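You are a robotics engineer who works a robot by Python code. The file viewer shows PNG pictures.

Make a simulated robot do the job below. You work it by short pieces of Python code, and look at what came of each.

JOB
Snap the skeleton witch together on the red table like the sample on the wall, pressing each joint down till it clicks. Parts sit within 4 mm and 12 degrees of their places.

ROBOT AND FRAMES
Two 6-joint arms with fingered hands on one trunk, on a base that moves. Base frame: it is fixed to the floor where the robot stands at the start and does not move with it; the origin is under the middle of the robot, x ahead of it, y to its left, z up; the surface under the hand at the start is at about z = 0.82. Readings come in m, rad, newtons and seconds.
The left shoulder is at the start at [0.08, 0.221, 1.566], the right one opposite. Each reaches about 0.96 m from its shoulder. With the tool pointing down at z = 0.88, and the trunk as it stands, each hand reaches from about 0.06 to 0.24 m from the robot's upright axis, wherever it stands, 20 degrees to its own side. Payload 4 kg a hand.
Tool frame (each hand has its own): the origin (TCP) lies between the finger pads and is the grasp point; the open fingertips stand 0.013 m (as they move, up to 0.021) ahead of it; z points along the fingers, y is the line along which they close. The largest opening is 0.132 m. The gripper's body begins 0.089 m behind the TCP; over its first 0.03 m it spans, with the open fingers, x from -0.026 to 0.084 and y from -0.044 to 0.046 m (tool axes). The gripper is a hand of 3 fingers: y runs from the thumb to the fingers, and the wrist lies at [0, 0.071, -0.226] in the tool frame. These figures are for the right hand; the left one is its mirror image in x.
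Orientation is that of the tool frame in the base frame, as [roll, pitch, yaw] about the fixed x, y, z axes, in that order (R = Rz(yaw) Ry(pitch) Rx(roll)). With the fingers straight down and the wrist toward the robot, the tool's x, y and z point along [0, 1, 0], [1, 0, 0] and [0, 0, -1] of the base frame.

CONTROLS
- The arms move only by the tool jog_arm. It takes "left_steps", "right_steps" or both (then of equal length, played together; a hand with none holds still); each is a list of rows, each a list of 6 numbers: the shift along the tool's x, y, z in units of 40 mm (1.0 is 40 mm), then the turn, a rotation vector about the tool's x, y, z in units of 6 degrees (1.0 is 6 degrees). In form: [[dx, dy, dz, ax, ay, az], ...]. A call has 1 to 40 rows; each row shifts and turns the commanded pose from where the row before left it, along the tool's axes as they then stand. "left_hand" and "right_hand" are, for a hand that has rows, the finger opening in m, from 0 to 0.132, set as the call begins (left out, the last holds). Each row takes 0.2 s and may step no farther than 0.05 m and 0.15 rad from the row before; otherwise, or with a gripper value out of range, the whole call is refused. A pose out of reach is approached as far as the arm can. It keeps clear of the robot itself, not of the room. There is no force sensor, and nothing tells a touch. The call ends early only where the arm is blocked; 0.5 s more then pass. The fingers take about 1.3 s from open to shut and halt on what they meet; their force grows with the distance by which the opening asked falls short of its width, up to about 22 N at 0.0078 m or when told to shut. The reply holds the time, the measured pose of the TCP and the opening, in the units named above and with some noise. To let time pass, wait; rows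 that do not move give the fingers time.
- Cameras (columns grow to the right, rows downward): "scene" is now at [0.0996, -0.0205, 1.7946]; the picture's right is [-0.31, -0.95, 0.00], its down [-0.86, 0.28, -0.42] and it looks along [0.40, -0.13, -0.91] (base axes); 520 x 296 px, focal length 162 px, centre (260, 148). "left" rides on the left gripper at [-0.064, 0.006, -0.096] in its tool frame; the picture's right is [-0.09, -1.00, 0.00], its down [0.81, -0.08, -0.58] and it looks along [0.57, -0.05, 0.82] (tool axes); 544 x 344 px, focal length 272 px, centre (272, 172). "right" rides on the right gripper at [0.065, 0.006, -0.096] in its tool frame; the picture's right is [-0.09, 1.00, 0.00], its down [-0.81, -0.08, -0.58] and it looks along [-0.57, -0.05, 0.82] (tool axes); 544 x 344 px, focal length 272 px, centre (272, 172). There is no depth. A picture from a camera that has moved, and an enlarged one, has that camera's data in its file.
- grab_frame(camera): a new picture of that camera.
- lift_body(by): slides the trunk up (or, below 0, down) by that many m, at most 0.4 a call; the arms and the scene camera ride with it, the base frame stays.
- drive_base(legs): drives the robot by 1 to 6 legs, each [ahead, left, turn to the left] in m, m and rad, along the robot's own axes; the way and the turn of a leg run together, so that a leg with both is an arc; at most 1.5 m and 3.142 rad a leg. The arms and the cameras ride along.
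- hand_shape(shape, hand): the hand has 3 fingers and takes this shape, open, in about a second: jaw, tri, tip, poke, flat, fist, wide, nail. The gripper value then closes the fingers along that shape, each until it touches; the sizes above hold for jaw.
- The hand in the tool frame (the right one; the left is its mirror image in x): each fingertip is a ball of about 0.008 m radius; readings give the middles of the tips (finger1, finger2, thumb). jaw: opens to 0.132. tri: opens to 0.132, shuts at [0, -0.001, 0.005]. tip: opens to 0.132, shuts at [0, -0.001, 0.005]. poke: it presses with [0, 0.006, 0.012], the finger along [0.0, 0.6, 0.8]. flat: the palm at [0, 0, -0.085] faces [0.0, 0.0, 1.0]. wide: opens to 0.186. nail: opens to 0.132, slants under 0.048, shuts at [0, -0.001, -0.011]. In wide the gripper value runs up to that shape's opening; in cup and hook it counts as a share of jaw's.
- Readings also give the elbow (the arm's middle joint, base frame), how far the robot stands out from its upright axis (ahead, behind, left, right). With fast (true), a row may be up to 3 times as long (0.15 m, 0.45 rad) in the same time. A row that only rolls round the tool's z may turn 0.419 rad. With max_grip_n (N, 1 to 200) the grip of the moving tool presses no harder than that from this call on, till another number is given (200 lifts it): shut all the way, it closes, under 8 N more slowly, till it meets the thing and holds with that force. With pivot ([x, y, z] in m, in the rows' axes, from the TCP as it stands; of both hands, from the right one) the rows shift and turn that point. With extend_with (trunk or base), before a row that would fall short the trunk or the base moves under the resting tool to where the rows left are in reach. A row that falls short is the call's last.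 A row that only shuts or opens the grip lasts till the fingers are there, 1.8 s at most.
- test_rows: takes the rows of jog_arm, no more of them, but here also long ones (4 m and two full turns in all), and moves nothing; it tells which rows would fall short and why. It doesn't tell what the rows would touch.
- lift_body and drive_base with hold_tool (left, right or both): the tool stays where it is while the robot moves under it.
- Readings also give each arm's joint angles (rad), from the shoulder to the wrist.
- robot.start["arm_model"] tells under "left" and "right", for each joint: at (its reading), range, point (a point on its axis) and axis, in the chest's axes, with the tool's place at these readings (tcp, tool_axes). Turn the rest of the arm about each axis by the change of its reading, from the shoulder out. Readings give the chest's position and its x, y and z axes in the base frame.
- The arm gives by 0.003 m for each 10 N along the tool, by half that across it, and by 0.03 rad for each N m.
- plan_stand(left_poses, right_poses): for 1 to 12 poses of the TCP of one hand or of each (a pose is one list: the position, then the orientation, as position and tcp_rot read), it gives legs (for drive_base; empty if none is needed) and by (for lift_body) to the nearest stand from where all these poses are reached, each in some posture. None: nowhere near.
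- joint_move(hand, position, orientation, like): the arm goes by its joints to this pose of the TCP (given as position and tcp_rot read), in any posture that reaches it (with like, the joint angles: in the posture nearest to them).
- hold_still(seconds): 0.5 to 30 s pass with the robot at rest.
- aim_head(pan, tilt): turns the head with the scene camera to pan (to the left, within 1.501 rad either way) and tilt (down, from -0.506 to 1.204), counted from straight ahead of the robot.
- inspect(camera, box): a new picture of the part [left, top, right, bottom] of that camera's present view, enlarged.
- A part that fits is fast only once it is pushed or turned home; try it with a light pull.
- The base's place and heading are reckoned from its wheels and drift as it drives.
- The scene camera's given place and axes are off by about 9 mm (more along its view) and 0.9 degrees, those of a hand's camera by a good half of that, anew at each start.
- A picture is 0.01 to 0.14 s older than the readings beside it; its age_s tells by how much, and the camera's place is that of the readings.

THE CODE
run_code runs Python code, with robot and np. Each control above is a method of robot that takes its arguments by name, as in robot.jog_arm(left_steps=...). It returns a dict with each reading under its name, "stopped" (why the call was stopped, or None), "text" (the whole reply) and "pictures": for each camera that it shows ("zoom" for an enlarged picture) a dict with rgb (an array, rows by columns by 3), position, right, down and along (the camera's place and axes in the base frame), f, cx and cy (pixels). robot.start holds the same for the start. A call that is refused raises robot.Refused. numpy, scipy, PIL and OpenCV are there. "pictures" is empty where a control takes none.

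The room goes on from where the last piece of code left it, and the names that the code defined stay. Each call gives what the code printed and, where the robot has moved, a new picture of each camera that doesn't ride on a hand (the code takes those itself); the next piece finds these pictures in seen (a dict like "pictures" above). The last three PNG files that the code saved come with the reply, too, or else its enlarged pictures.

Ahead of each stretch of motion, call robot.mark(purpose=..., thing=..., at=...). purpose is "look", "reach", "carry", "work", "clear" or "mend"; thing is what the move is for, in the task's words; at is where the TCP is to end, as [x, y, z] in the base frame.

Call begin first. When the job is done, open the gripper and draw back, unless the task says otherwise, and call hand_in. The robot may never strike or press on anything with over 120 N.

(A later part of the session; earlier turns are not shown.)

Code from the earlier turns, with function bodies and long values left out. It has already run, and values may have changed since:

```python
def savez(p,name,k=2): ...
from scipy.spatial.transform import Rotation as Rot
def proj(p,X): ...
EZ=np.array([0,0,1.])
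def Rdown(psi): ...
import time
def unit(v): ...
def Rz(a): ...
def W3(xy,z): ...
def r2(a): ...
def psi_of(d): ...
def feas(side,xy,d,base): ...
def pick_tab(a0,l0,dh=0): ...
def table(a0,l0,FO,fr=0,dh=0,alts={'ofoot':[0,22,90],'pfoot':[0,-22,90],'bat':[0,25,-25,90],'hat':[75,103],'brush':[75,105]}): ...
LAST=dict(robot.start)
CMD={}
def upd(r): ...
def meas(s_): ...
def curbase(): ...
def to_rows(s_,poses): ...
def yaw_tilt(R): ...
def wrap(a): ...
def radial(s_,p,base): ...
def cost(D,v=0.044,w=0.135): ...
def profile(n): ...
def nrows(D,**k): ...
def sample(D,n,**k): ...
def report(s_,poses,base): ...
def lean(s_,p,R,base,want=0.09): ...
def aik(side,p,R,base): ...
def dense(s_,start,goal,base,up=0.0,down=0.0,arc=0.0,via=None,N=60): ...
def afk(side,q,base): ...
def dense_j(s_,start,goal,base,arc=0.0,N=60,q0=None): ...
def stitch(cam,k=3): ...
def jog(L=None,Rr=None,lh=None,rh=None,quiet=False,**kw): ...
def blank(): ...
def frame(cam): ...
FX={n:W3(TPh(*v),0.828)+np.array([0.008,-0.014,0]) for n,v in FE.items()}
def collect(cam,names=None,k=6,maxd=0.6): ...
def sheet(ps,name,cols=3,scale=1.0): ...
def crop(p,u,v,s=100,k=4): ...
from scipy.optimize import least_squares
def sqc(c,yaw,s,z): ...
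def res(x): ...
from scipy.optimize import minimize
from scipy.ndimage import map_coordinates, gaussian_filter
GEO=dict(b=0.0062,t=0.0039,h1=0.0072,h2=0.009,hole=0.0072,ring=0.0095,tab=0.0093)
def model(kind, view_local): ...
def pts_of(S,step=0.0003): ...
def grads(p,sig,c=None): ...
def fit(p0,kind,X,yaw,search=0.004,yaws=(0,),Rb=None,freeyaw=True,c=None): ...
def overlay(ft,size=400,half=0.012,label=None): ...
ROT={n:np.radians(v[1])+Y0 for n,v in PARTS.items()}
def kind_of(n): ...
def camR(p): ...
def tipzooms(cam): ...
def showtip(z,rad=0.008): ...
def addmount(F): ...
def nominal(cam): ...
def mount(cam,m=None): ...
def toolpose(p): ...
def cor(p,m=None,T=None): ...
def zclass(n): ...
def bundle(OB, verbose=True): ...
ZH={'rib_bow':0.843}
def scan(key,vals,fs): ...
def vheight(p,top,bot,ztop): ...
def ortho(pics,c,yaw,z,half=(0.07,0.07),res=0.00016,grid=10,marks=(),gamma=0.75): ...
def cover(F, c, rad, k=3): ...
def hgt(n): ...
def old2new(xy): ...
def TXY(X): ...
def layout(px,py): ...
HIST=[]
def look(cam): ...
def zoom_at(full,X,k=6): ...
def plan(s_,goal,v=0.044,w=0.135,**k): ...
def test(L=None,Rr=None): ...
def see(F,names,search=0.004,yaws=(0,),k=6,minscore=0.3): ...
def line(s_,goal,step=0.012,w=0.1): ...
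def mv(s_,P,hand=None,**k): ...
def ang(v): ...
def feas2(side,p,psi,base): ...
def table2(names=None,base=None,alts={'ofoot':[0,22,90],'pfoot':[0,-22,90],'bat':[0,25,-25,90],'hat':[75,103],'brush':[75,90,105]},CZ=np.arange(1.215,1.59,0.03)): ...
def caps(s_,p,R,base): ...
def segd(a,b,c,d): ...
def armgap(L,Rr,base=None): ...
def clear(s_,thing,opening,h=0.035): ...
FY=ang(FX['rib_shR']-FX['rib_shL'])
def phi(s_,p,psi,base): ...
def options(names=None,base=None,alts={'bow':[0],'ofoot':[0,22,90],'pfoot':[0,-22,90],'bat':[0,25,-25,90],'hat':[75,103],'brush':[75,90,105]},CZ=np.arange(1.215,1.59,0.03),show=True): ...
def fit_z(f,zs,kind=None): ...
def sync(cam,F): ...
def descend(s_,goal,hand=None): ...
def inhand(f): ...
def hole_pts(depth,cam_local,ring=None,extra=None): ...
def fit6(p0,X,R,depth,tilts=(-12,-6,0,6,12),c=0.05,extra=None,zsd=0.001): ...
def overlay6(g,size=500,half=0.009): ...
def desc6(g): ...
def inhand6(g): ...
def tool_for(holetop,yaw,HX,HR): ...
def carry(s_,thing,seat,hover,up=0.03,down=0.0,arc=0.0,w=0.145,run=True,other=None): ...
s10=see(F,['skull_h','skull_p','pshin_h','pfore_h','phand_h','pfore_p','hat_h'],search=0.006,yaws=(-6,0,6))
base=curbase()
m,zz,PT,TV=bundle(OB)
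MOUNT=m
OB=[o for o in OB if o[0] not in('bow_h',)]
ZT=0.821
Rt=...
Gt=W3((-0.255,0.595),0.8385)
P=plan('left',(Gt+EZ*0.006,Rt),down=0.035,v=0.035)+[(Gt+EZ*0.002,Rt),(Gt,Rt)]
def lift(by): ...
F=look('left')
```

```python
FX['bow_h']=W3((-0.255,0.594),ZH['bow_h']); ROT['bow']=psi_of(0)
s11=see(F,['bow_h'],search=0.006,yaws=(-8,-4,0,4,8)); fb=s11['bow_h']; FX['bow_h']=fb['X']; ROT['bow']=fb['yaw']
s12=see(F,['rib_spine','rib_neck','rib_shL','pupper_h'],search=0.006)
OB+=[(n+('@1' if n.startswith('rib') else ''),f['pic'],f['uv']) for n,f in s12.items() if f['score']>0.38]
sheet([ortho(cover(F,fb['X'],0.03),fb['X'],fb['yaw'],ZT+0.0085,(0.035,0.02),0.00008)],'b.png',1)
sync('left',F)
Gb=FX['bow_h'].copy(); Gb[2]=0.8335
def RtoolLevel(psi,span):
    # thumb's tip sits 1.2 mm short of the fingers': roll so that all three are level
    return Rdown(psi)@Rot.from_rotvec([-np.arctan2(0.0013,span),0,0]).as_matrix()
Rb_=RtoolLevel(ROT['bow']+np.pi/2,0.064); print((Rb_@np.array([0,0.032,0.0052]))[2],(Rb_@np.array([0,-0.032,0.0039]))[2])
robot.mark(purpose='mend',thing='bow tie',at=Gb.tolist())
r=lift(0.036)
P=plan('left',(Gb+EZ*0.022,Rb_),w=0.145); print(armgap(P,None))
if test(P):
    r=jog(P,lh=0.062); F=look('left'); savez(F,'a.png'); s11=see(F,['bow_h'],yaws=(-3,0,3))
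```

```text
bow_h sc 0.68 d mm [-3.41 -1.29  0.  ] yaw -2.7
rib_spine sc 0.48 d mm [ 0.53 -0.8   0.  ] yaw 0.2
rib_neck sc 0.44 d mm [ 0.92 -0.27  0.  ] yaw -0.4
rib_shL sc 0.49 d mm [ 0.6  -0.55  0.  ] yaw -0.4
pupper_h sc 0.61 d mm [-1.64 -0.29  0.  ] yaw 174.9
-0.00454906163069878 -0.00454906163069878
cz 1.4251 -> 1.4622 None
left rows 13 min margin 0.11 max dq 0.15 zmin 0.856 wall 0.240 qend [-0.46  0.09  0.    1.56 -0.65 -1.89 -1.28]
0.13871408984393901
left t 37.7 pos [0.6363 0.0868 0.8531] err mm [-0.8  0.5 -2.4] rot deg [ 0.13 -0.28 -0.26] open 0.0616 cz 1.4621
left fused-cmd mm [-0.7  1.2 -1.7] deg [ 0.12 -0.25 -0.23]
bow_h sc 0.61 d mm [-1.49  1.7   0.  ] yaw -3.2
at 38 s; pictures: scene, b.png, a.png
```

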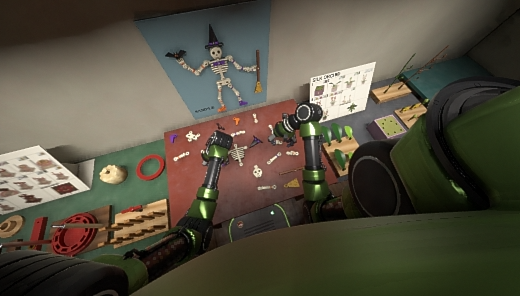

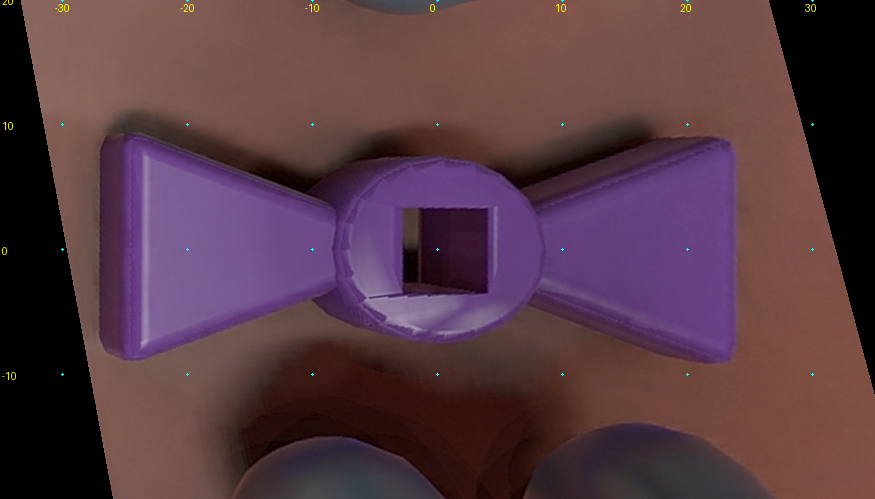

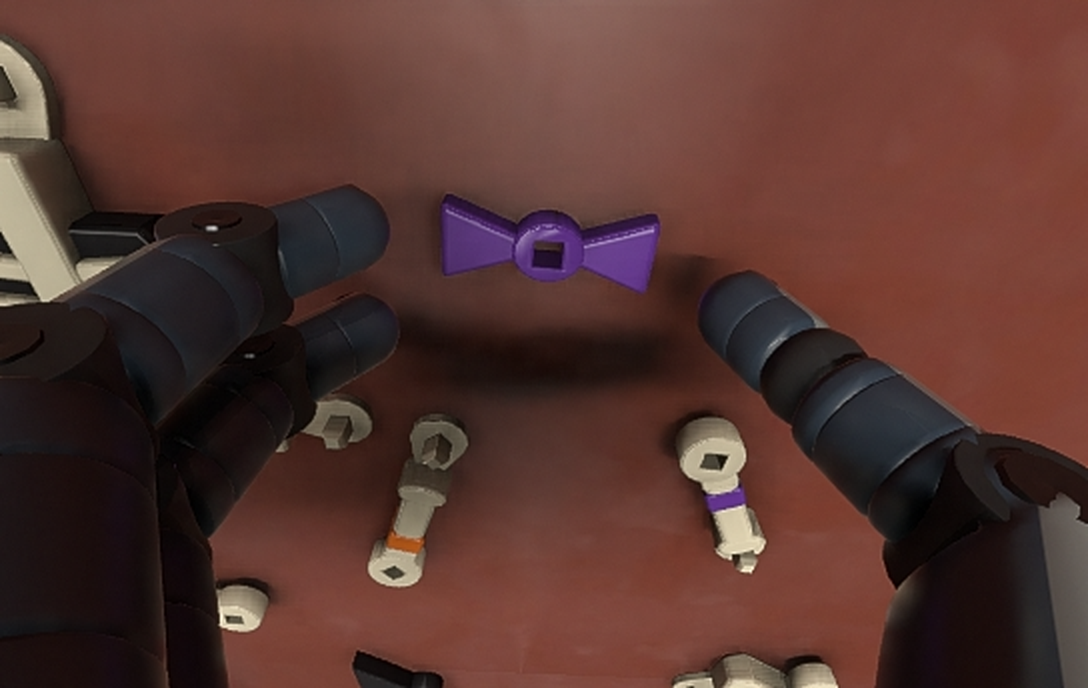

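```python
s13=see(F,['rib_shL','oupper_p','oupper_h','pupper_h','pshin_h'],search=0.007,yaws=(-4,0,4))
OB+=[(n+('@1' if n.startswith('rib') else ''),f['pic'],f['uv']) for n,f in s13.items() if f['score']>0.38]
OB+=[('bow_h@1',fb['pic'],fb['uv']),('bow_h@1',s11['bow_h']['pic'],s11['bow_h']['uv'])]
t0=time.time(); m,zz,PT,TV=bundle(OB); print(time.time()-t0)
for k,v in TV.items():
    h=[x for x in HIST if (x[0],x[1])==k]
    if h: print(k,'bundle-fused',np.round((v[0]-h[0][3][0])*1e3,2),np.round(Rot.from_matrix(v[1]@h[0][3][1].T).as_rotvec(degrees=True),2))
sheet([overlay(f,300) for f in s13.values()],'a.png',5)
```

```text
rib_shL sc 0.40 d mm [-0.97  0.99  0.  ] yaw -0.1
oupper_p sc 0.39 d mm [-1.06  0.81  0.  ] yaw 395.4
oupper_h sc 0.59 d mm [-3.09  2.4   0.  ] yaw 396.0
pupper_h sc 0.62 d mm [-3.7   1.06  0.  ] yaw 174.7
pshin_h sc 0.57 d mm [-0.32  0.84  0.  ] yaw 85.3
left [ 8.29 -0.41  6.5 ] [0.19 0.09 0.09] sd [0.36 0.34 0.73] [0.07 0.09 0.11]
right [  0.78  -2.62 -12.23] [0.1  0.21 0.16] sd [0.74 0.55 0.99] [0.12 0.14 0.12]
{'bow_h': (0.8303, 0.9), 'brush_h': (0.8342, 0.9), 'peg': (0.8331, 0.8), 'pelvis_h': (0.833, 20.0), 'rib_bow': (0.844, 0.9), 'ring': (0.8342, 0.8), 'skull_h': (0.8394, 0.8)}
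rms mm 0.036154266043672216 tips 0.6381320501892654 view rms 0.32013190941251857 0.013688347127599473
[('oupper_p', 'right', 6.2, [0.06, -0.11]), ('rib_neck', 'right', 6.2, [-0.07, 0.09]), ('skull_p', 'right', 6.2, [0.04, -0.11]), ('rib_bow', 'right', 6.2, [0.06, 0.09])]
2.031461715698242
('left', 9.5) bundle-fused [ 0.4   0.14 -0.07] [ 0.01 -0.    0.02]
('left', 10.3) bundle-fused [-0.58 -0.54  0.04] [-0.    0.    0.01]
('left', 18.1) bundle-fused [-0.23  0.39 -0.01] [0.   0.01 0.05]
('left', 24.0) bundle-fused [0. 0. 0.] [ 0.  0. -0.]
('left', 30.1) bundle-fused [ 0.01 -0.19  0.37] [-0.    0.    0.01]
('left', 33.5) bundle-fused [-0.46  0.71 -0.13] [-0.   -0.01 -0.02]
('left', 37.7) bundle-fused [ 0.54 -0.55  0.16] [-0.   -0.   -0.01]
at 38 s; pictures: a.png
```

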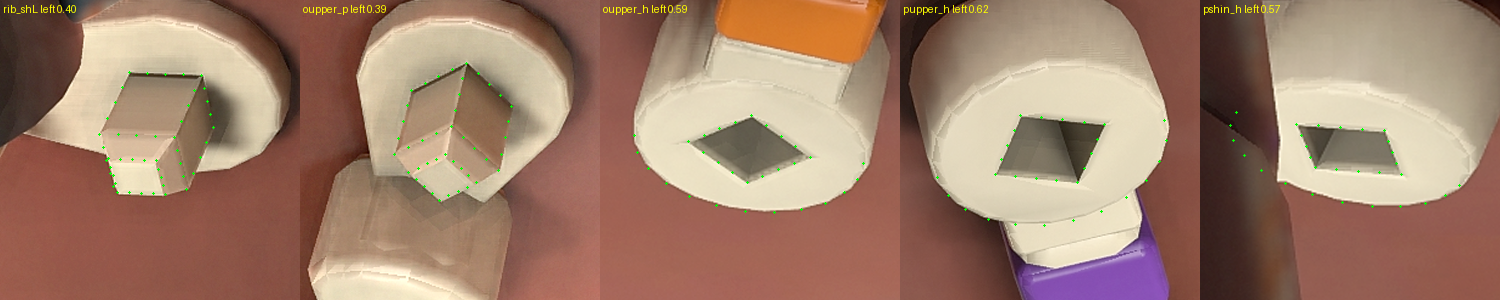

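```python
VER={}
def key(n): return n+('@%d'%VER[n.split('_')[0]] if VER.get(n.split('_')[0]) else '')
VER['rib']=1; VER['bow']=1
def apply(m,zz,PT,TV):
    global MOUNT
    MOUNT=m; ZH.update({k:v for k,v in zz.items() if k!='pelvis_h'})
    for n in FX:
        if key(n) in PT: FX[n]=PT[key(n)].copy()
_zclass=zclass
def zclass(n): return 'ring' if n in('pelvis_h','brush_h') else _zclass(n)
apply(m,zz,PT,TV); FX['pelvis_h'][2]=ZH['ring']; ZT=0.8207
CMD['left']=TV['left',LAST['time_s']]; ROT['bow']=s11['bow_h']['yaw']
Gb=FX['bow_h'].copy(); Gb[2]=0.8325; Rb_=RtoolLevel(ROT['bow']+np.pi/2,0.064)
r=mv('left',line('left',(Gb+EZ*0.003,Rb_),0.01)+[(Gb,Rb_)]); F=look('left')
r=mv('left',[CMD['left']],hand=0.0,max_grip_n=8); print(r['left_fingertips']); F=look('left'); savez(F,'l.png')
f=see(F,['bow_h'],yaws=(-3,0,3))['bow_h']; g=fit6(f['pic'],f['X'],Rz(f['yaw']),0.0095); desc6(g); sheet([overlay6(g)],'a.png',1)
```

```text
left t 38.8 pos [0.6352 0.0866 0.8336] err mm [-1.  -0.4  1.1] rot deg [ 0.15  0.13 -0.06] open 0.0619 cz 1.4627
left fused-cmd mm [-0.8 -0.   2.2] deg [ 0.23  0.13 -0.04]
left t 40.2 pos [0.6355 0.0867 0.8357] err mm [-0.7 -0.3  3.2] rot deg [ 0.36 -0.12 -0.34] open 0.0462 cz 1.4626
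[[-0.0121, 0.0254, 0.0051], [0.0114, 0.0237, 0.0057], [0.0005, -0.0398, 0.0036]]
left fused-cmd mm [-0.4 -0.2  3.3] deg [ 0.39 -0.04 -0.26]
bow_h sc 0.14 d mm [-2.14 -3.45  0.  ] yaw 5.4
sc 0.18 top(tool) [-0.91  3.54  5.45] bottom(tool) [-1.67  1.59 14.71] lean toward tool x,y deg [ 4.6 11.8] world z 0.8304 yaw 3.7
at 40 s; pictures: scene, l.png, a.png
```

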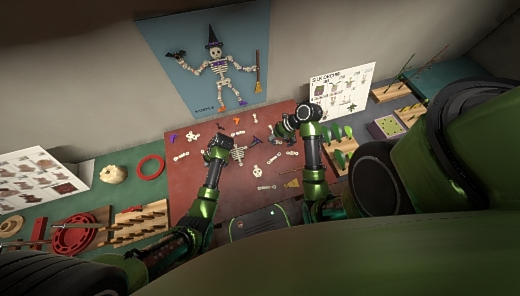

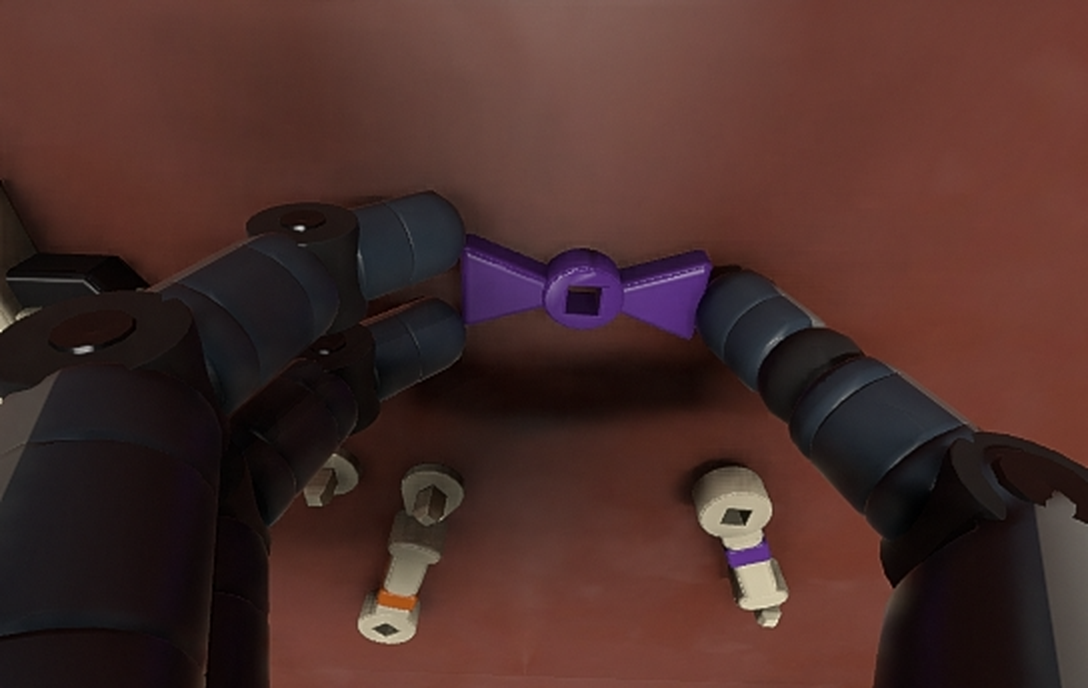

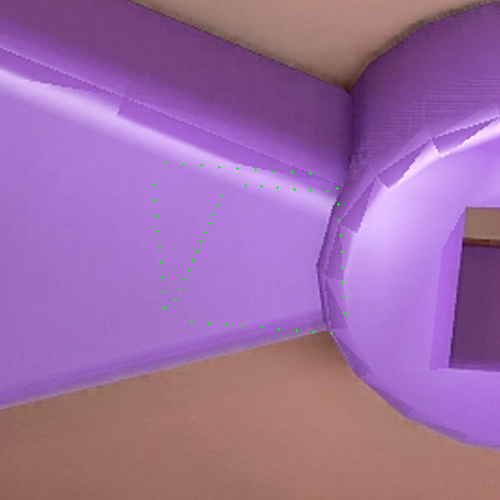

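```python
def held(F,HX,HR,depth,search=0.004,kind='h',yaws=(-4,0,4),extra=None,zsd=0.001):
    p,R=F['T']; X=p+R@HX; z=zoom_at(F,X); z['name']='held'
    f=fit(z,kind,X,0.0,search=search,yaws=yaws,Rb=R@HR,c=0.06)
    if np.linalg.norm(f['X']-X)>0.003: z=zoom_at(F,f['X']); z['name']='held'
    g=fit6(z,f['X'],R@HR@Rz(f['yaw']),depth,extra=extra,zsd=zsd); desc6(g); return g
p,R=F['T']; HX=np.array([0,-0.0076,0.005]); HR=R.T@Rz(ROT['bow']); g0=held(F,HX,HR,0.0095); HX,HR=inhand6(g0)
seat=tool_for(FX['rib_bow']+EZ*0.001,FY,HX,HR)
robot.mark(purpose='carry',thing='bow tie',at=seat[0].tolist())
c0=CMD['left']; r=mv('left',[(c0[0]+EZ*h,c0[1]) for h in (0.003,0.006,0.012,0.02)]); print(r['left_fingertips'])
F=look('left'); savez(F,'l.png'); g=held(F,HX,HR,0.0095,search=0.009); sheet([overlay6(g0),overlay6(g)],'a.png',2)
```

```text
sc 0.78 top(tool) [-0.8  -7.28  4.13] bottom(tool) [-0.88 -7.41 13.63] lean toward tool x,y deg [0.5 0.8] world z 0.8316 yaw -2.3
left t 41.6 pos [0.6356 0.0869 0.8515] err mm [-0.6 -0.1 -1. ] rot deg [-0.27  0.15 -0.46] open 0.0459 cz 1.4616
[[-0.0121, 0.0254, 0.0051], [0.0119, 0.0259, 0.0046], [0.0004, -0.037, 0.0038]]
left fused-cmd mm [-0.4  0.6 -0.2] deg [-0.19  0.2  -0.35]
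sc 0.79 top(tool) [-0.61 -5.98  4.  ] bottom(tool) [-0.27 -6.19 13.49] lean toward tool x,y deg [-2.1  1.2] world z 0.8481 yaw -2.2
at 42 s; pictures: scene, l.png, a.png
```

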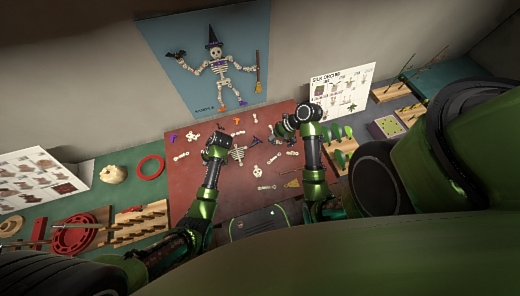

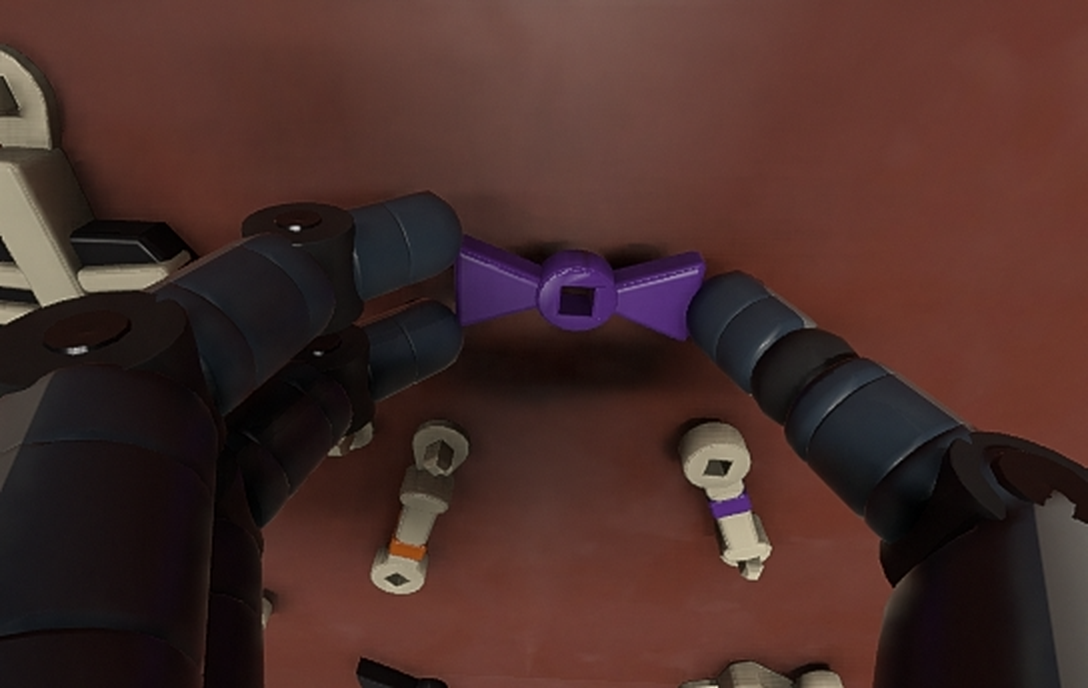

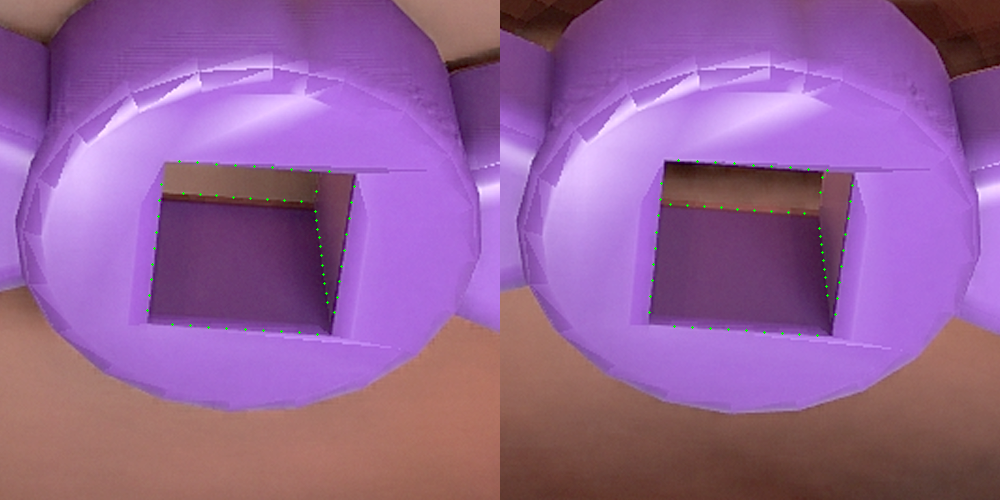

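```python
HX,HR=inhand6(g)
def level_tool(holetop,yaw,HX,HR,frac=1.0):
    R=Rz(yaw)@HR.T; y,tv=yaw_tilt(R); R=Rot.from_rotvec(tv*frac).as_matrix()@Rdown(y); return np.array(holetop)-R@HX,R
seat=level_tool(FX['rib_bow']+EZ*0.001,FY,HX,HR,0.5); print(np.degrees(yaw_tilt(seat[1])[1]))
hover=(seat[0]+EZ*0.027+seat[1][:,0]*[1,1,0]*0.007,seat[1])
P=plan('left',hover,up=0.02,v=0.035); print(np.round([np.r_[TXY(p),p[2]] for p,R in P],3),armgap(P,None))
if test(P):
    r=jog(P); print(r['left_fingertips']); F=look('left'); savez(F,'l.png'); s14=see(F,['rib_bow','rib_shR','rib_shL','rib_neck'])
    g=held(F,HX,HR,0.0095,search=0.006); sheet([overlay(f,300) for f in s14.values()]+[overlay6(g,300)],'a.png',5)
```

```text
[-0.29107074  1.18670503  0.        ]
left rows 6 min margin 0.06 max dq 0.12 zmin 0.865 wall 0.179 qend [-0.61  0.44  0.    1.13 -0.59 -1.94 -1.1 ]
[[-0.25   0.592  0.865]
 [-0.229  0.603  0.872]
 [-0.198  0.62   0.874]
 [-0.168  0.636  0.875]
 [-0.145  0.649  0.876]
 [-0.134  0.655  0.876]] 0.06462237976491904
left t 43.2 pos [ 0.6666 -0.0448  0.876 ] err mm [-0.3  1.  -0. ] rot deg [-0.23  0.17 -0.37] open 0.0458 cz 1.4609
[[-0.0121, 0.0254, 0.0051], [0.0119, 0.0259, 0.0046], [0.0004, -0.037, 0.0038]]
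left fused-cmd mm [0.2 1.  0.5] deg [-0.22  0.2  -0.29]
rib_bow sc 0.32 d mm [-0.35  1.49  0.  ] yaw 0.8
rib_shR sc 0.33 d mm [-0.43  1.39  0.  ] yaw -0.5
rib_shL sc 0.42 d mm [-0.47  1.35  0.  ] yaw 0.1
rib_neck sc 0.24 d mm [-3.31  3.66  0.  ] yaw 0.5
sc 0.76 top(tool) [-1.15 -5.82  3.27] bottom(tool) [-0.92 -5.96 12.77] lean toward tool x,y deg [-1.4  0.9] world z 0.8732 yaw 0.0
at 43 s; pictures: scene, l.png, a.png
```

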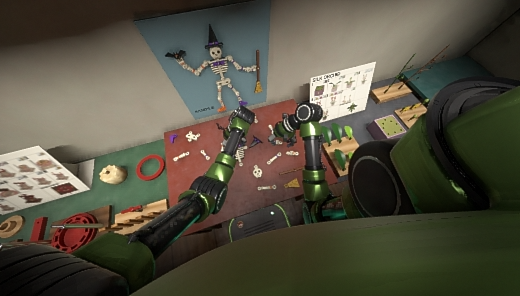

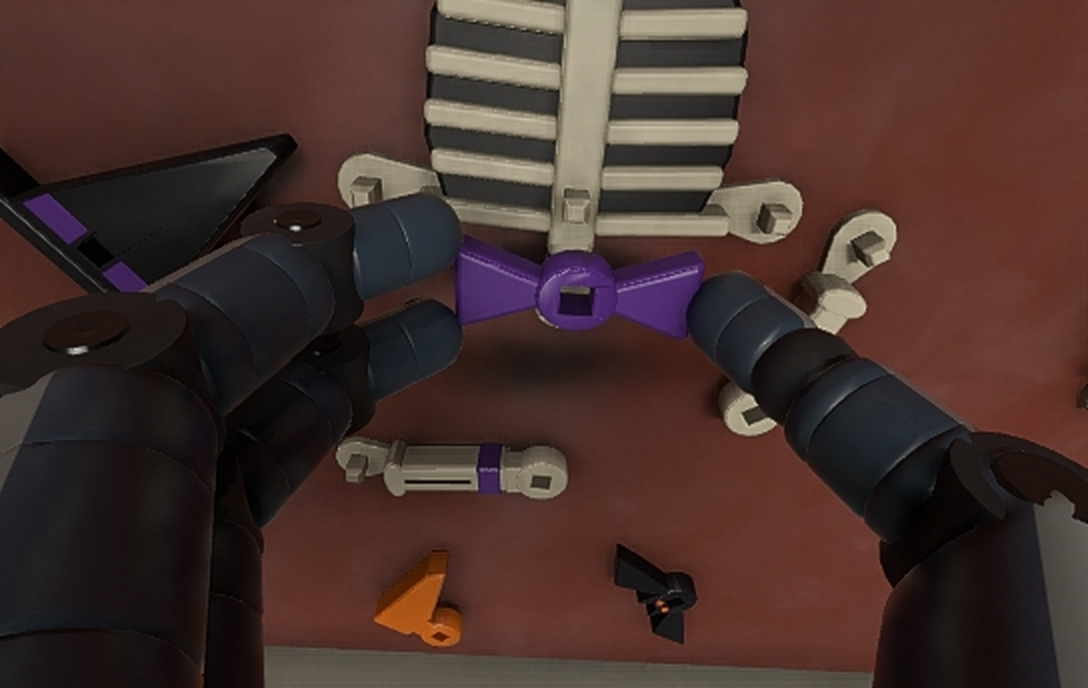

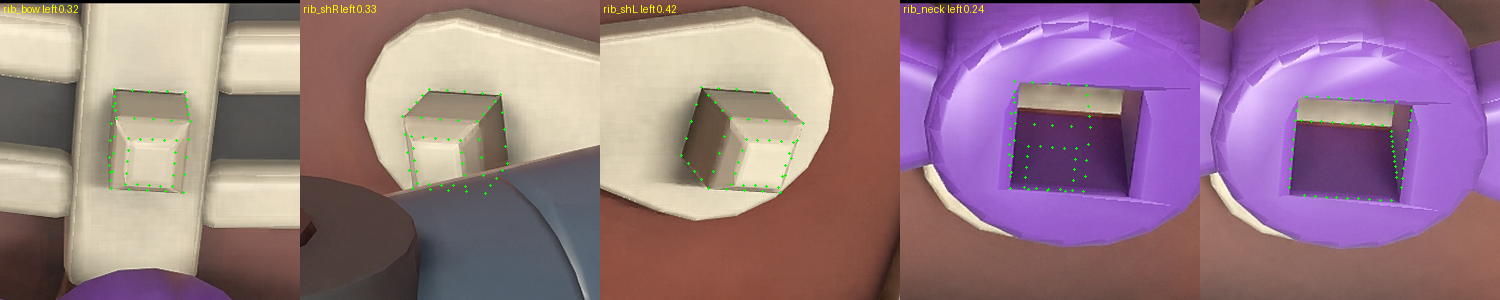

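```python
s15=see(F,['pshin_h','pshin_p','oupper_p','ofoot_h'],search=0.007,yaws=(-4,0,4))
def addobs(S,minsc=0.3):
    for n,f in S.items():
        if f['score']>minsc: OB.append((key(n),f['pic'],f['uv']))
addobs({n:s14[n] for n in('rib_bow','rib_shL')}); addobs(s15,0.38)
m,zz,PT,TV=bundle(OB); apply(m,zz,PT,TV)
print('shoulders',np.linalg.norm(FX['rib_shL']-FX['rib_shR']),'neck-spine',np.linalg.norm(FX['rib_neck']-FX['rib_spine']))
def setT(F,T):
    F['T']=T
GEO['hole']=0.0068
T=TV['left',LAST['time_s']]; print('bundle-fused',np.round((T[0]-F['T'][0])*1e3,2)); F['T']=T
g=held(F,HX,HR,0.0095); HX,HR=inhand6(g)
for n in ('rib_bow','rib_shL','rib_shR'):
    pc=dict(s14[n]['pic']); pc['T']=T; f=fit(pc,'p',FX[n],FY,search=0.002); print(n,np.round((f['X']-FX[n])*1e3,2))
bot=g['X']-g['R'][:,2]*0.0095; print('peg-bottom',np.round((FX['rib_bow']-bot)*1e3,2))
sheet([overlay(f,300) for f in s15.values()],'a.png',4)
```

```text
pshin_h sc 0.63 d mm [-0.16  1.3   0.  ] yaw 85.0
pshin_p sc 0.41 d mm [1.83 2.15 0.  ] yaw 85.3
oupper_p sc 0.41 d mm [-0.45  1.3   0.  ] yaw 395.8
ofoot_h sc 0.57 d mm [-2.24  2.97  0.  ] yaw 54.1
left [ 8.41 -0.16  6.61] [0.21 0.1  0.09] sd [0.32 0.31 0.73] [0.07 0.09 0.11]
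right [  0.71  -2.65 -11.99] [0.11 0.17 0.16] sd [0.74 0.54 0.98] [0.12 0.13 0.12]
{'bow_h': (0.8303, 0.9), 'ofoot_h': (0.833, 20.0), 'peg': (0.8331, 0.8), 'rib_bow': (0.844, 0.8), 'ring': (0.8343, 0.8), 'skull_h': (0.8394, 0.8)}
rms mm 0.03375418677194092 tips 0.7108334932017305 view rms 0.339538030308551 0.01369381202025403
[('oupper_p', 'right', 6.2, [0.08, -0.09]), ('rib_neck', 'right', 6.2, [-0.07, 0.09]), ('rib_shR', 'left', 8.4, [0.01, 0.1]), ('skull_p', 'right', 6.2, [0.01, -0.1])]
shoulders 0.10780631063146004 neck-spine 0.12364144445801678
bundle-fused [ 0.2  -0.9  -0.03]
sc 0.75 top(tool) [-0.74 -5.66  3.84] bottom(tool) [-0.54 -5.8  13.34] lean toward tool x,y deg [-1.2  0.8] world z 0.8726 yaw 0.0
rib_bow [0.   0.08 0.  ]
rib_shL [-0.04  0.01  0.  ]
rib_shR [-0.05  0.03  0.  ]
peg-bottom [ -7.07   2.49 -19.03]
at 43 s; pictures: a.png
```

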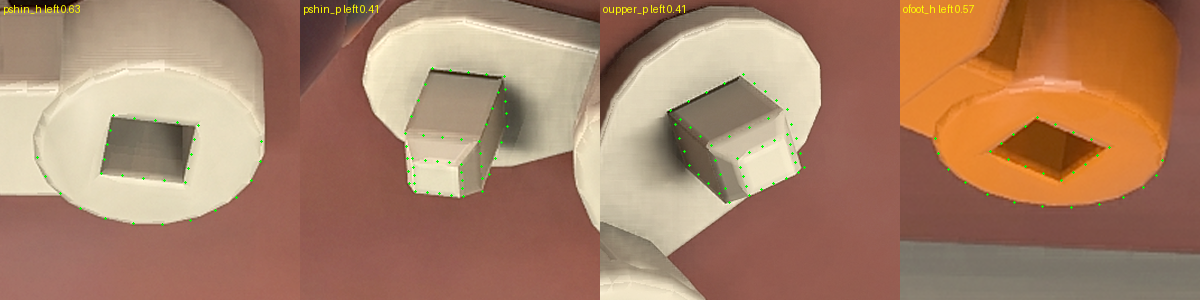

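```python
def locate(F,S,minsc=0.3,verbose=True):
    S={n:f for n,f in S.items() if f['score']>minsc}; p0,R0_=F['T']
    def Tof(x): return p0+x[:3]*1e-3,Rot.from_rotvec(x[3:]*1e-3).as_matrix()@R0_
    def res(x):
        r=[]
        for n,f in S.items():
            q=cor(f['pic'],T=Tof(x)); d=(FX[n]-q['position'])@q['along']; r+=list((proj(q,FX[n])-f['uv'])/q['f']*d/(0.00006+0.0003*d))
        return np.r_[r,x[:2]/1.0,x[2]/0.6,x[3:]/0.8]
    s=least_squares(res,np.zeros(6),loss='soft_l1',f_scale=2.); F['T']=Tof(s.x)
    if verbose: print('locate: corr mm',np.round(s.x[:3],2),'mrad',np.round(s.x[3:],2),'res',dict(zip(S,np.round(np.abs(s.fun[:-6].reshape(-1,2)).max(1),1))),'vs cmd',np.round((F['T'][0]-CMD[F['cam']][0])*1e3,2))
    return F['T']
CMD['left']=T
d=FX['rib_bow']+EZ*0.002-bot; goal=(T[0]+d,T[1])
r=mv('left',[(T[0]+d*[0.7,0.7,0.45],T[1]),(T[0]+d*[1,1,0.85],T[1]),goal]); F=look('left'); savez(F,'l.png')
S=see(F,['rib_shL','pshin_h','pshin_p','oupper_p','ofoot_h'],search=0.003); T=locate(F,S,0.36)
g=held(F,HX,HR,0.0095); bot=g['X']-g['R'][:,2]*0.0095; print('peg-bottom',np.round((FX['rib_bow']-bot)*1e3,2))
sheet([overlay(f,300) for f in S.values()]+[overlay6(g,300)],'a.png',6)
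```

```text
left t 44.2 pos [ 0.659  -0.0433  0.8592] err mm [-1.2 -0.1 -0.2] rot deg [-0.13 -0.01 -0.07] open 0.0451 cz 1.4609
left fused-cmd mm [-1.2  0.1 -0.6] deg [-0.07  0.01 -0.04]
rib_shL sc 0.44 d mm [-0.84  0.11  0.  ] yaw 0.3
pshin_h sc 0.61 d mm [-0.83  0.1   0.  ] yaw 85.1
pshin_p sc 0.41 d mm [-0.69 -0.01  0.  ] yaw 85.7
oupper_p sc 0.45 d mm [-0.79  0.08  0.  ] yaw 395.5
ofoot_h sc 0.40 d mm [-0.63 -0.1   0.  ] yaw 53.6
locate: corr mm [ 0.84 -0.09 -0.04] mrad [0.24 0.12 0.13] res {'rib_shL': np.float64(0.3), 'pshin_h': np.float64(0.4), 'pshin_p': np.float64(0.4), 'oupper_p': np.float64(0.2), 'ofoot_h': np.float64(0.5)} vs cmd [-0.4   0.04 -0.63]
sc 0.80 top(tool) [-0.29 -5.78  4.5 ] bottom(tool) [-0.46 -5.99 14.  ] lean toward tool x,y deg [1.  1.3] world z 0.8542 yaw -0.3
peg-bottom [ 0.29 -0.18 -0.71]
at 44 s; pictures: scene, l.png, a.png
```

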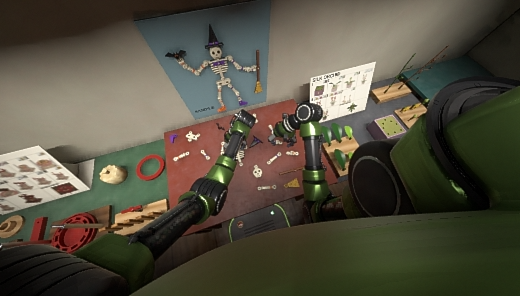

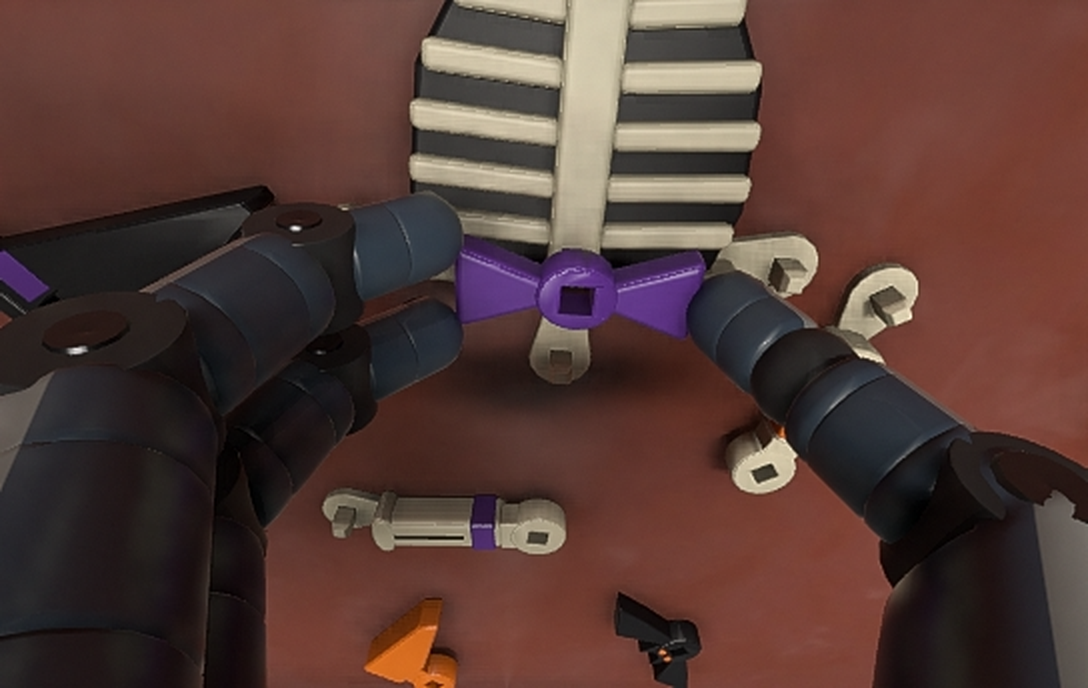

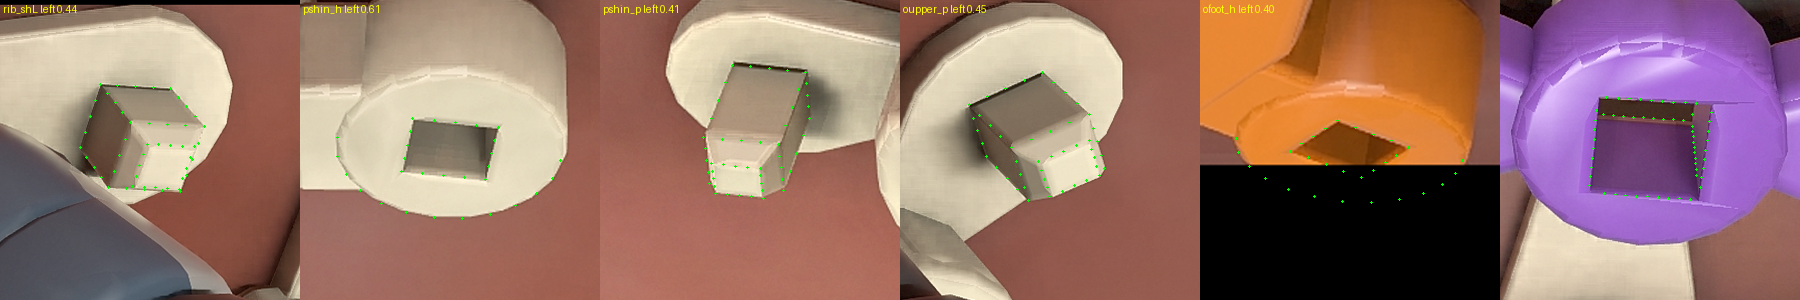

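```python
HX,HR=inhand6(g); c0=CMD['left']; dxy=(FX['rib_bow']-bot)*[1,1,0]
robot.mark(purpose='work',thing='bow tie',at=(c0[0]-EZ*0.011).tolist())
r=mv('left',[(c0[0]+dxy-EZ*h,c0[1]) for h in (0.002,0.005,0.008,0.011)]); print(r['left_fingertips']); F=look('left'); savez(F,'l.png')
S=see(F,['rib_shL','rib_neck','pshin_h','pshin_p','oupper_p'],search=0.003); T=locate(F,{n:f for n,f in S.items() if not n.startswith('rib')},0.36)
p,R=T; z=zoom_at(F,p+R@HX); savez(z,'a.png',2); print('hole top expected z',(p+R@HX)[2])
```

```text
left t 45.3 pos [ 0.6599 -0.0441  0.85  ] err mm [-0.6 -0.8  1.6] rot deg [-0.21 -0.1   0.05] open 0.0456 cz 1.4612
[[-0.0121, 0.0254, 0.0051], [0.0119, 0.0259, 0.0046], [0.0, -0.0385, 0.0033]]
left fused-cmd mm [-0.2 -1.   1.6] deg [-0.17 -0.05  0.06]
rib_shL sc 0.38 d mm [ 1.21 -0.61  0.  ] yaw 0.5
rib_neck sc 0.29 d mm [ 1.13 -1.14  0.  ] yaw -0.8
pshin_h sc 0.61 d mm [ 1.02 -0.44  0.  ] yaw 85.2
pshin_p sc 0.39 d mm [ 1.22 -1.1   0.  ] yaw 86.1
oupper_p sc 0.43 d mm [0.3  0.11 0.  ] yaw 395.7
locate: corr mm [ 0.07  0.29 -0.7 ] mrad [ 0.81  0.27 -0.68] res {'pshin_h': np.float64(0.4), 'pshin_p': np.float64(1.1), 'oupper_p': np.float64(0.7)} vs cmd [-0.17 -0.7   0.89]
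hole top expected z 0.8447346494326297
at 45 s; pictures: scene, l.png, a.png
```

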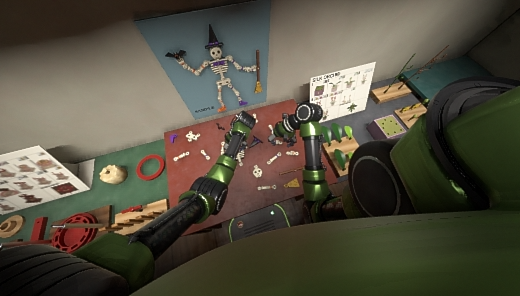

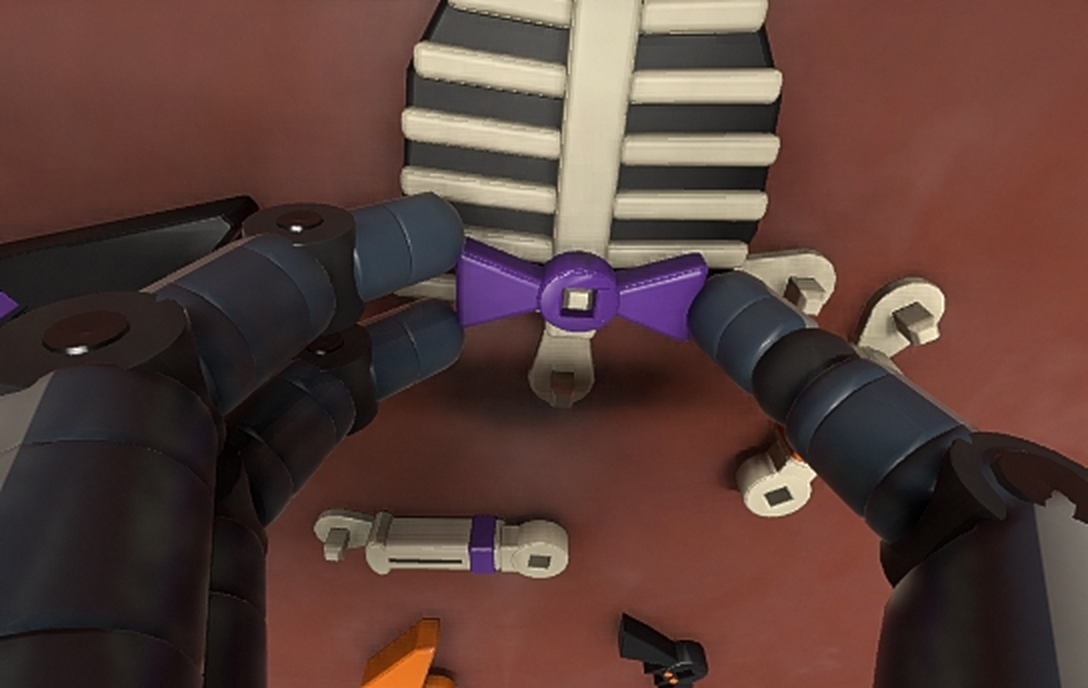

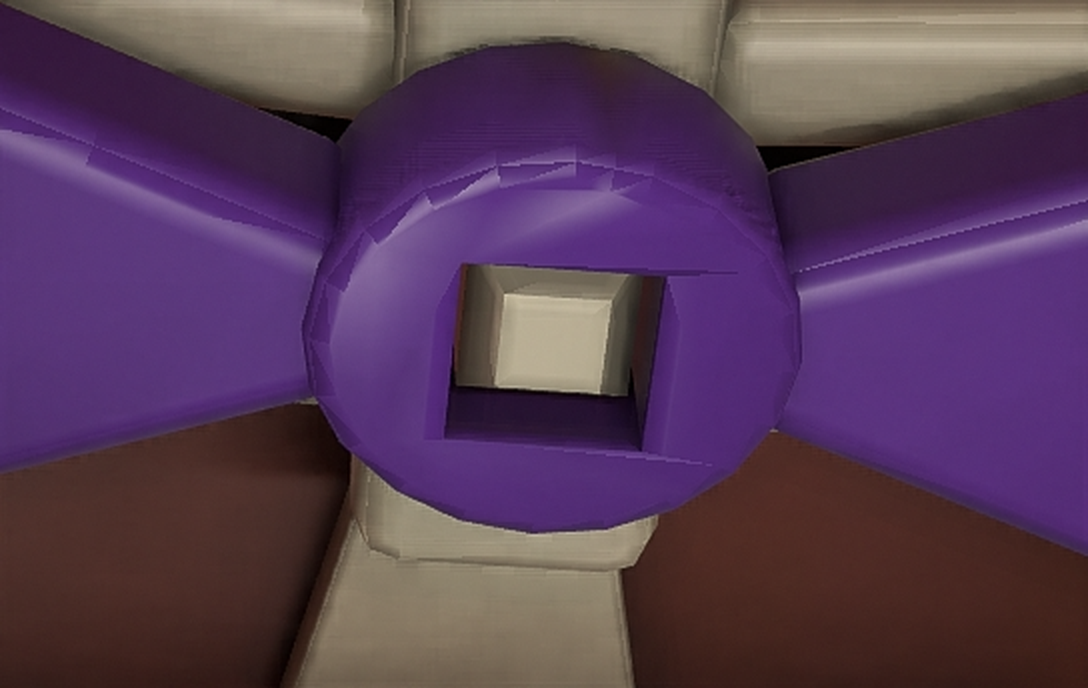

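```python
def seatfit(z,X,Rb,d0=0.001,c=0.05,dmax=0.006):
    # hole rim and the peg's top inside it: returns how deep the peg's top lies and its sideways offset
    f=fit(z,'h',X,0.0,search=0.003,yaws=(-3,0,3),Rb=Rb,c=c); p=cor(z); Rr=Rb@Rz(f['yaw']); ppm=f['ppm']
    ux,uy,w=grads(z,max(0.9,0.00008*ppm),c); C2=w*(ux*ux-uy*uy); S2=w*2*ux*uy
    o=np.array([[-1,1],[1,1],[1,-1],[-1,-1]])/2.; T=np.c_[o*GEO['t'],np.zeros(4)]; M=np.c_[o*GEO['b'],np.full(4,GEO['h1']-GEO['h2'])]
    S=[(T[i],T[(i+1)%4],1.) for i in range(4)]+[(T[i],M[i],0.7) for i in range(4)]+[(M[i],M[(i+1)%4],0.5) for i in range(4)]
    P,D,W=pts_of(S,0.00015); cl=Rr.T@(p['position']-f['X']); side=unit(np.cross([0,0,1],cl)); h=GEO['hole']/2-0.0001
    def sc(x):
        Q=P+side*x[1]*1e-3-[0,0,x[0]*1e-3]; d=cl-Q; I=Q+d*(-Q[:,2:]/d[:,2:]); ok=(np.abs(I[:,:2])<h).all(1)
        Qw=f['X']+Q@Rr.T; uv=proj(p,Qw); dd=proj(p,Qw+1e-4*D@Rr.T)-uv; dd/=np.linalg.norm(dd,axis=1)[:,None]+1e-12; co=[uv[:,1]-0.5,uv[:,0]-0.5]
        return np.sum(ok*W*((dd[:,1]**2-dd[:,0]**2)*map_coordinates(C2,co,order=1)-2*dd[:,0]*dd[:,1]*map_coordinates(S2,co,order=1)))/W.sum()
    b=max((sc((a,s)),a,s) for a in np.arange(-0.5,dmax*1e3,0.1) for s in np.arange(-0.6,0.61,0.1))
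    x=minimize(lambda x:-sc(x),b[1:],method='Nelder-Mead',options=dict(initial_simplex=np.array(b[1:])+np.r_[np.zeros((1,2)),np.eye(2)*0.05])).x
    print('seat: peg top %.2f mm under the rim, side %.2f mm, sc %.2f, hole sc %.2f'%(x[0],x[1],sc(x),f['score']))
    return f,x
z['name']='bow'; fs,x=seatfit(z,p+R@HX,R@HR); Fa=F; Sa=S
c1=CMD['left']; r=mv('left',[(c1[0]+EZ*h,c1[1]) for h in (0.002,0.0045)]); F=look('left'); savez(F,'l.png')
S=see(F,['rib_shL','rib_neck','pshin_h','pshin_p','oupper_p'],search=0.004); T=locate(F,{n:f for n,f in S.items() if not n.startswith('rib')},0.36)
p,R=T; z2=zoom_at(F,p+R@HX); savez(z2,'a.png',2); seatfit(z2,p+R@HX,R@HR)
def fulluv(f,F): q=f['pic']; return (f['uv']-[q['cx'],q['cy']])/q['f']*F['f']+[F['cx'],F['cy']]
for n in S: print(n,np.round(fulluv(S[n],F)-fulluv(Sa[n],Fa),2))
```

```text
seat: peg top 0.90 mm under the rim, side 0.11 mm, sc 0.61, hole sc 0.71
left t 46.0 pos [ 0.66   -0.0442  0.8495] err mm [-0.5 -0.9 -3.4] rot deg [-0.27 -0.08 -0.01] open 0.0456 cz 1.4611
left fused-cmd mm [-0.3 -0.8 -2.6] deg [-0.17 -0.01 -0.04]
rib_shL sc 0.39 d mm [ 0.82 -0.81  0.  ] yaw -0.0
rib_neck sc 0.31 d mm [ 0.58 -0.97  0.  ] yaw -0.7
pshin_h sc 0.60 d mm [-0.57 -0.29  0.  ] yaw 85.2
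pshin_p sc 0.40 d mm [-0.31 -0.49  0.  ] yaw 85.8
oupper_p sc 0.47 d mm [-0.69 -0.34  0.  ] yaw 395.8
locate: corr mm [ 0.63  0.34 -0.06] mrad [ 0.5   0.08 -0.39] res {'pshin_h': np.float64(0.4), 'pshin_p': np.float64(0.8), 'oupper_p': np.float64(0.4)} vs cmd [ 0.36 -0.44 -2.66]
seat: peg top 0.96 mm under the rim, side 0.11 mm, sc 0.61, hole sc 0.72
rib_shL [-1.08 -1.  ]
rib_neck [-0.17 -1.08]
pshin_h [-0.33 -1.72]
pshin_p [ 0.02 -1.66]
oupper_p [-1.32 -2.02]
at 46 s; pictures: scene, l.png, a.png
```

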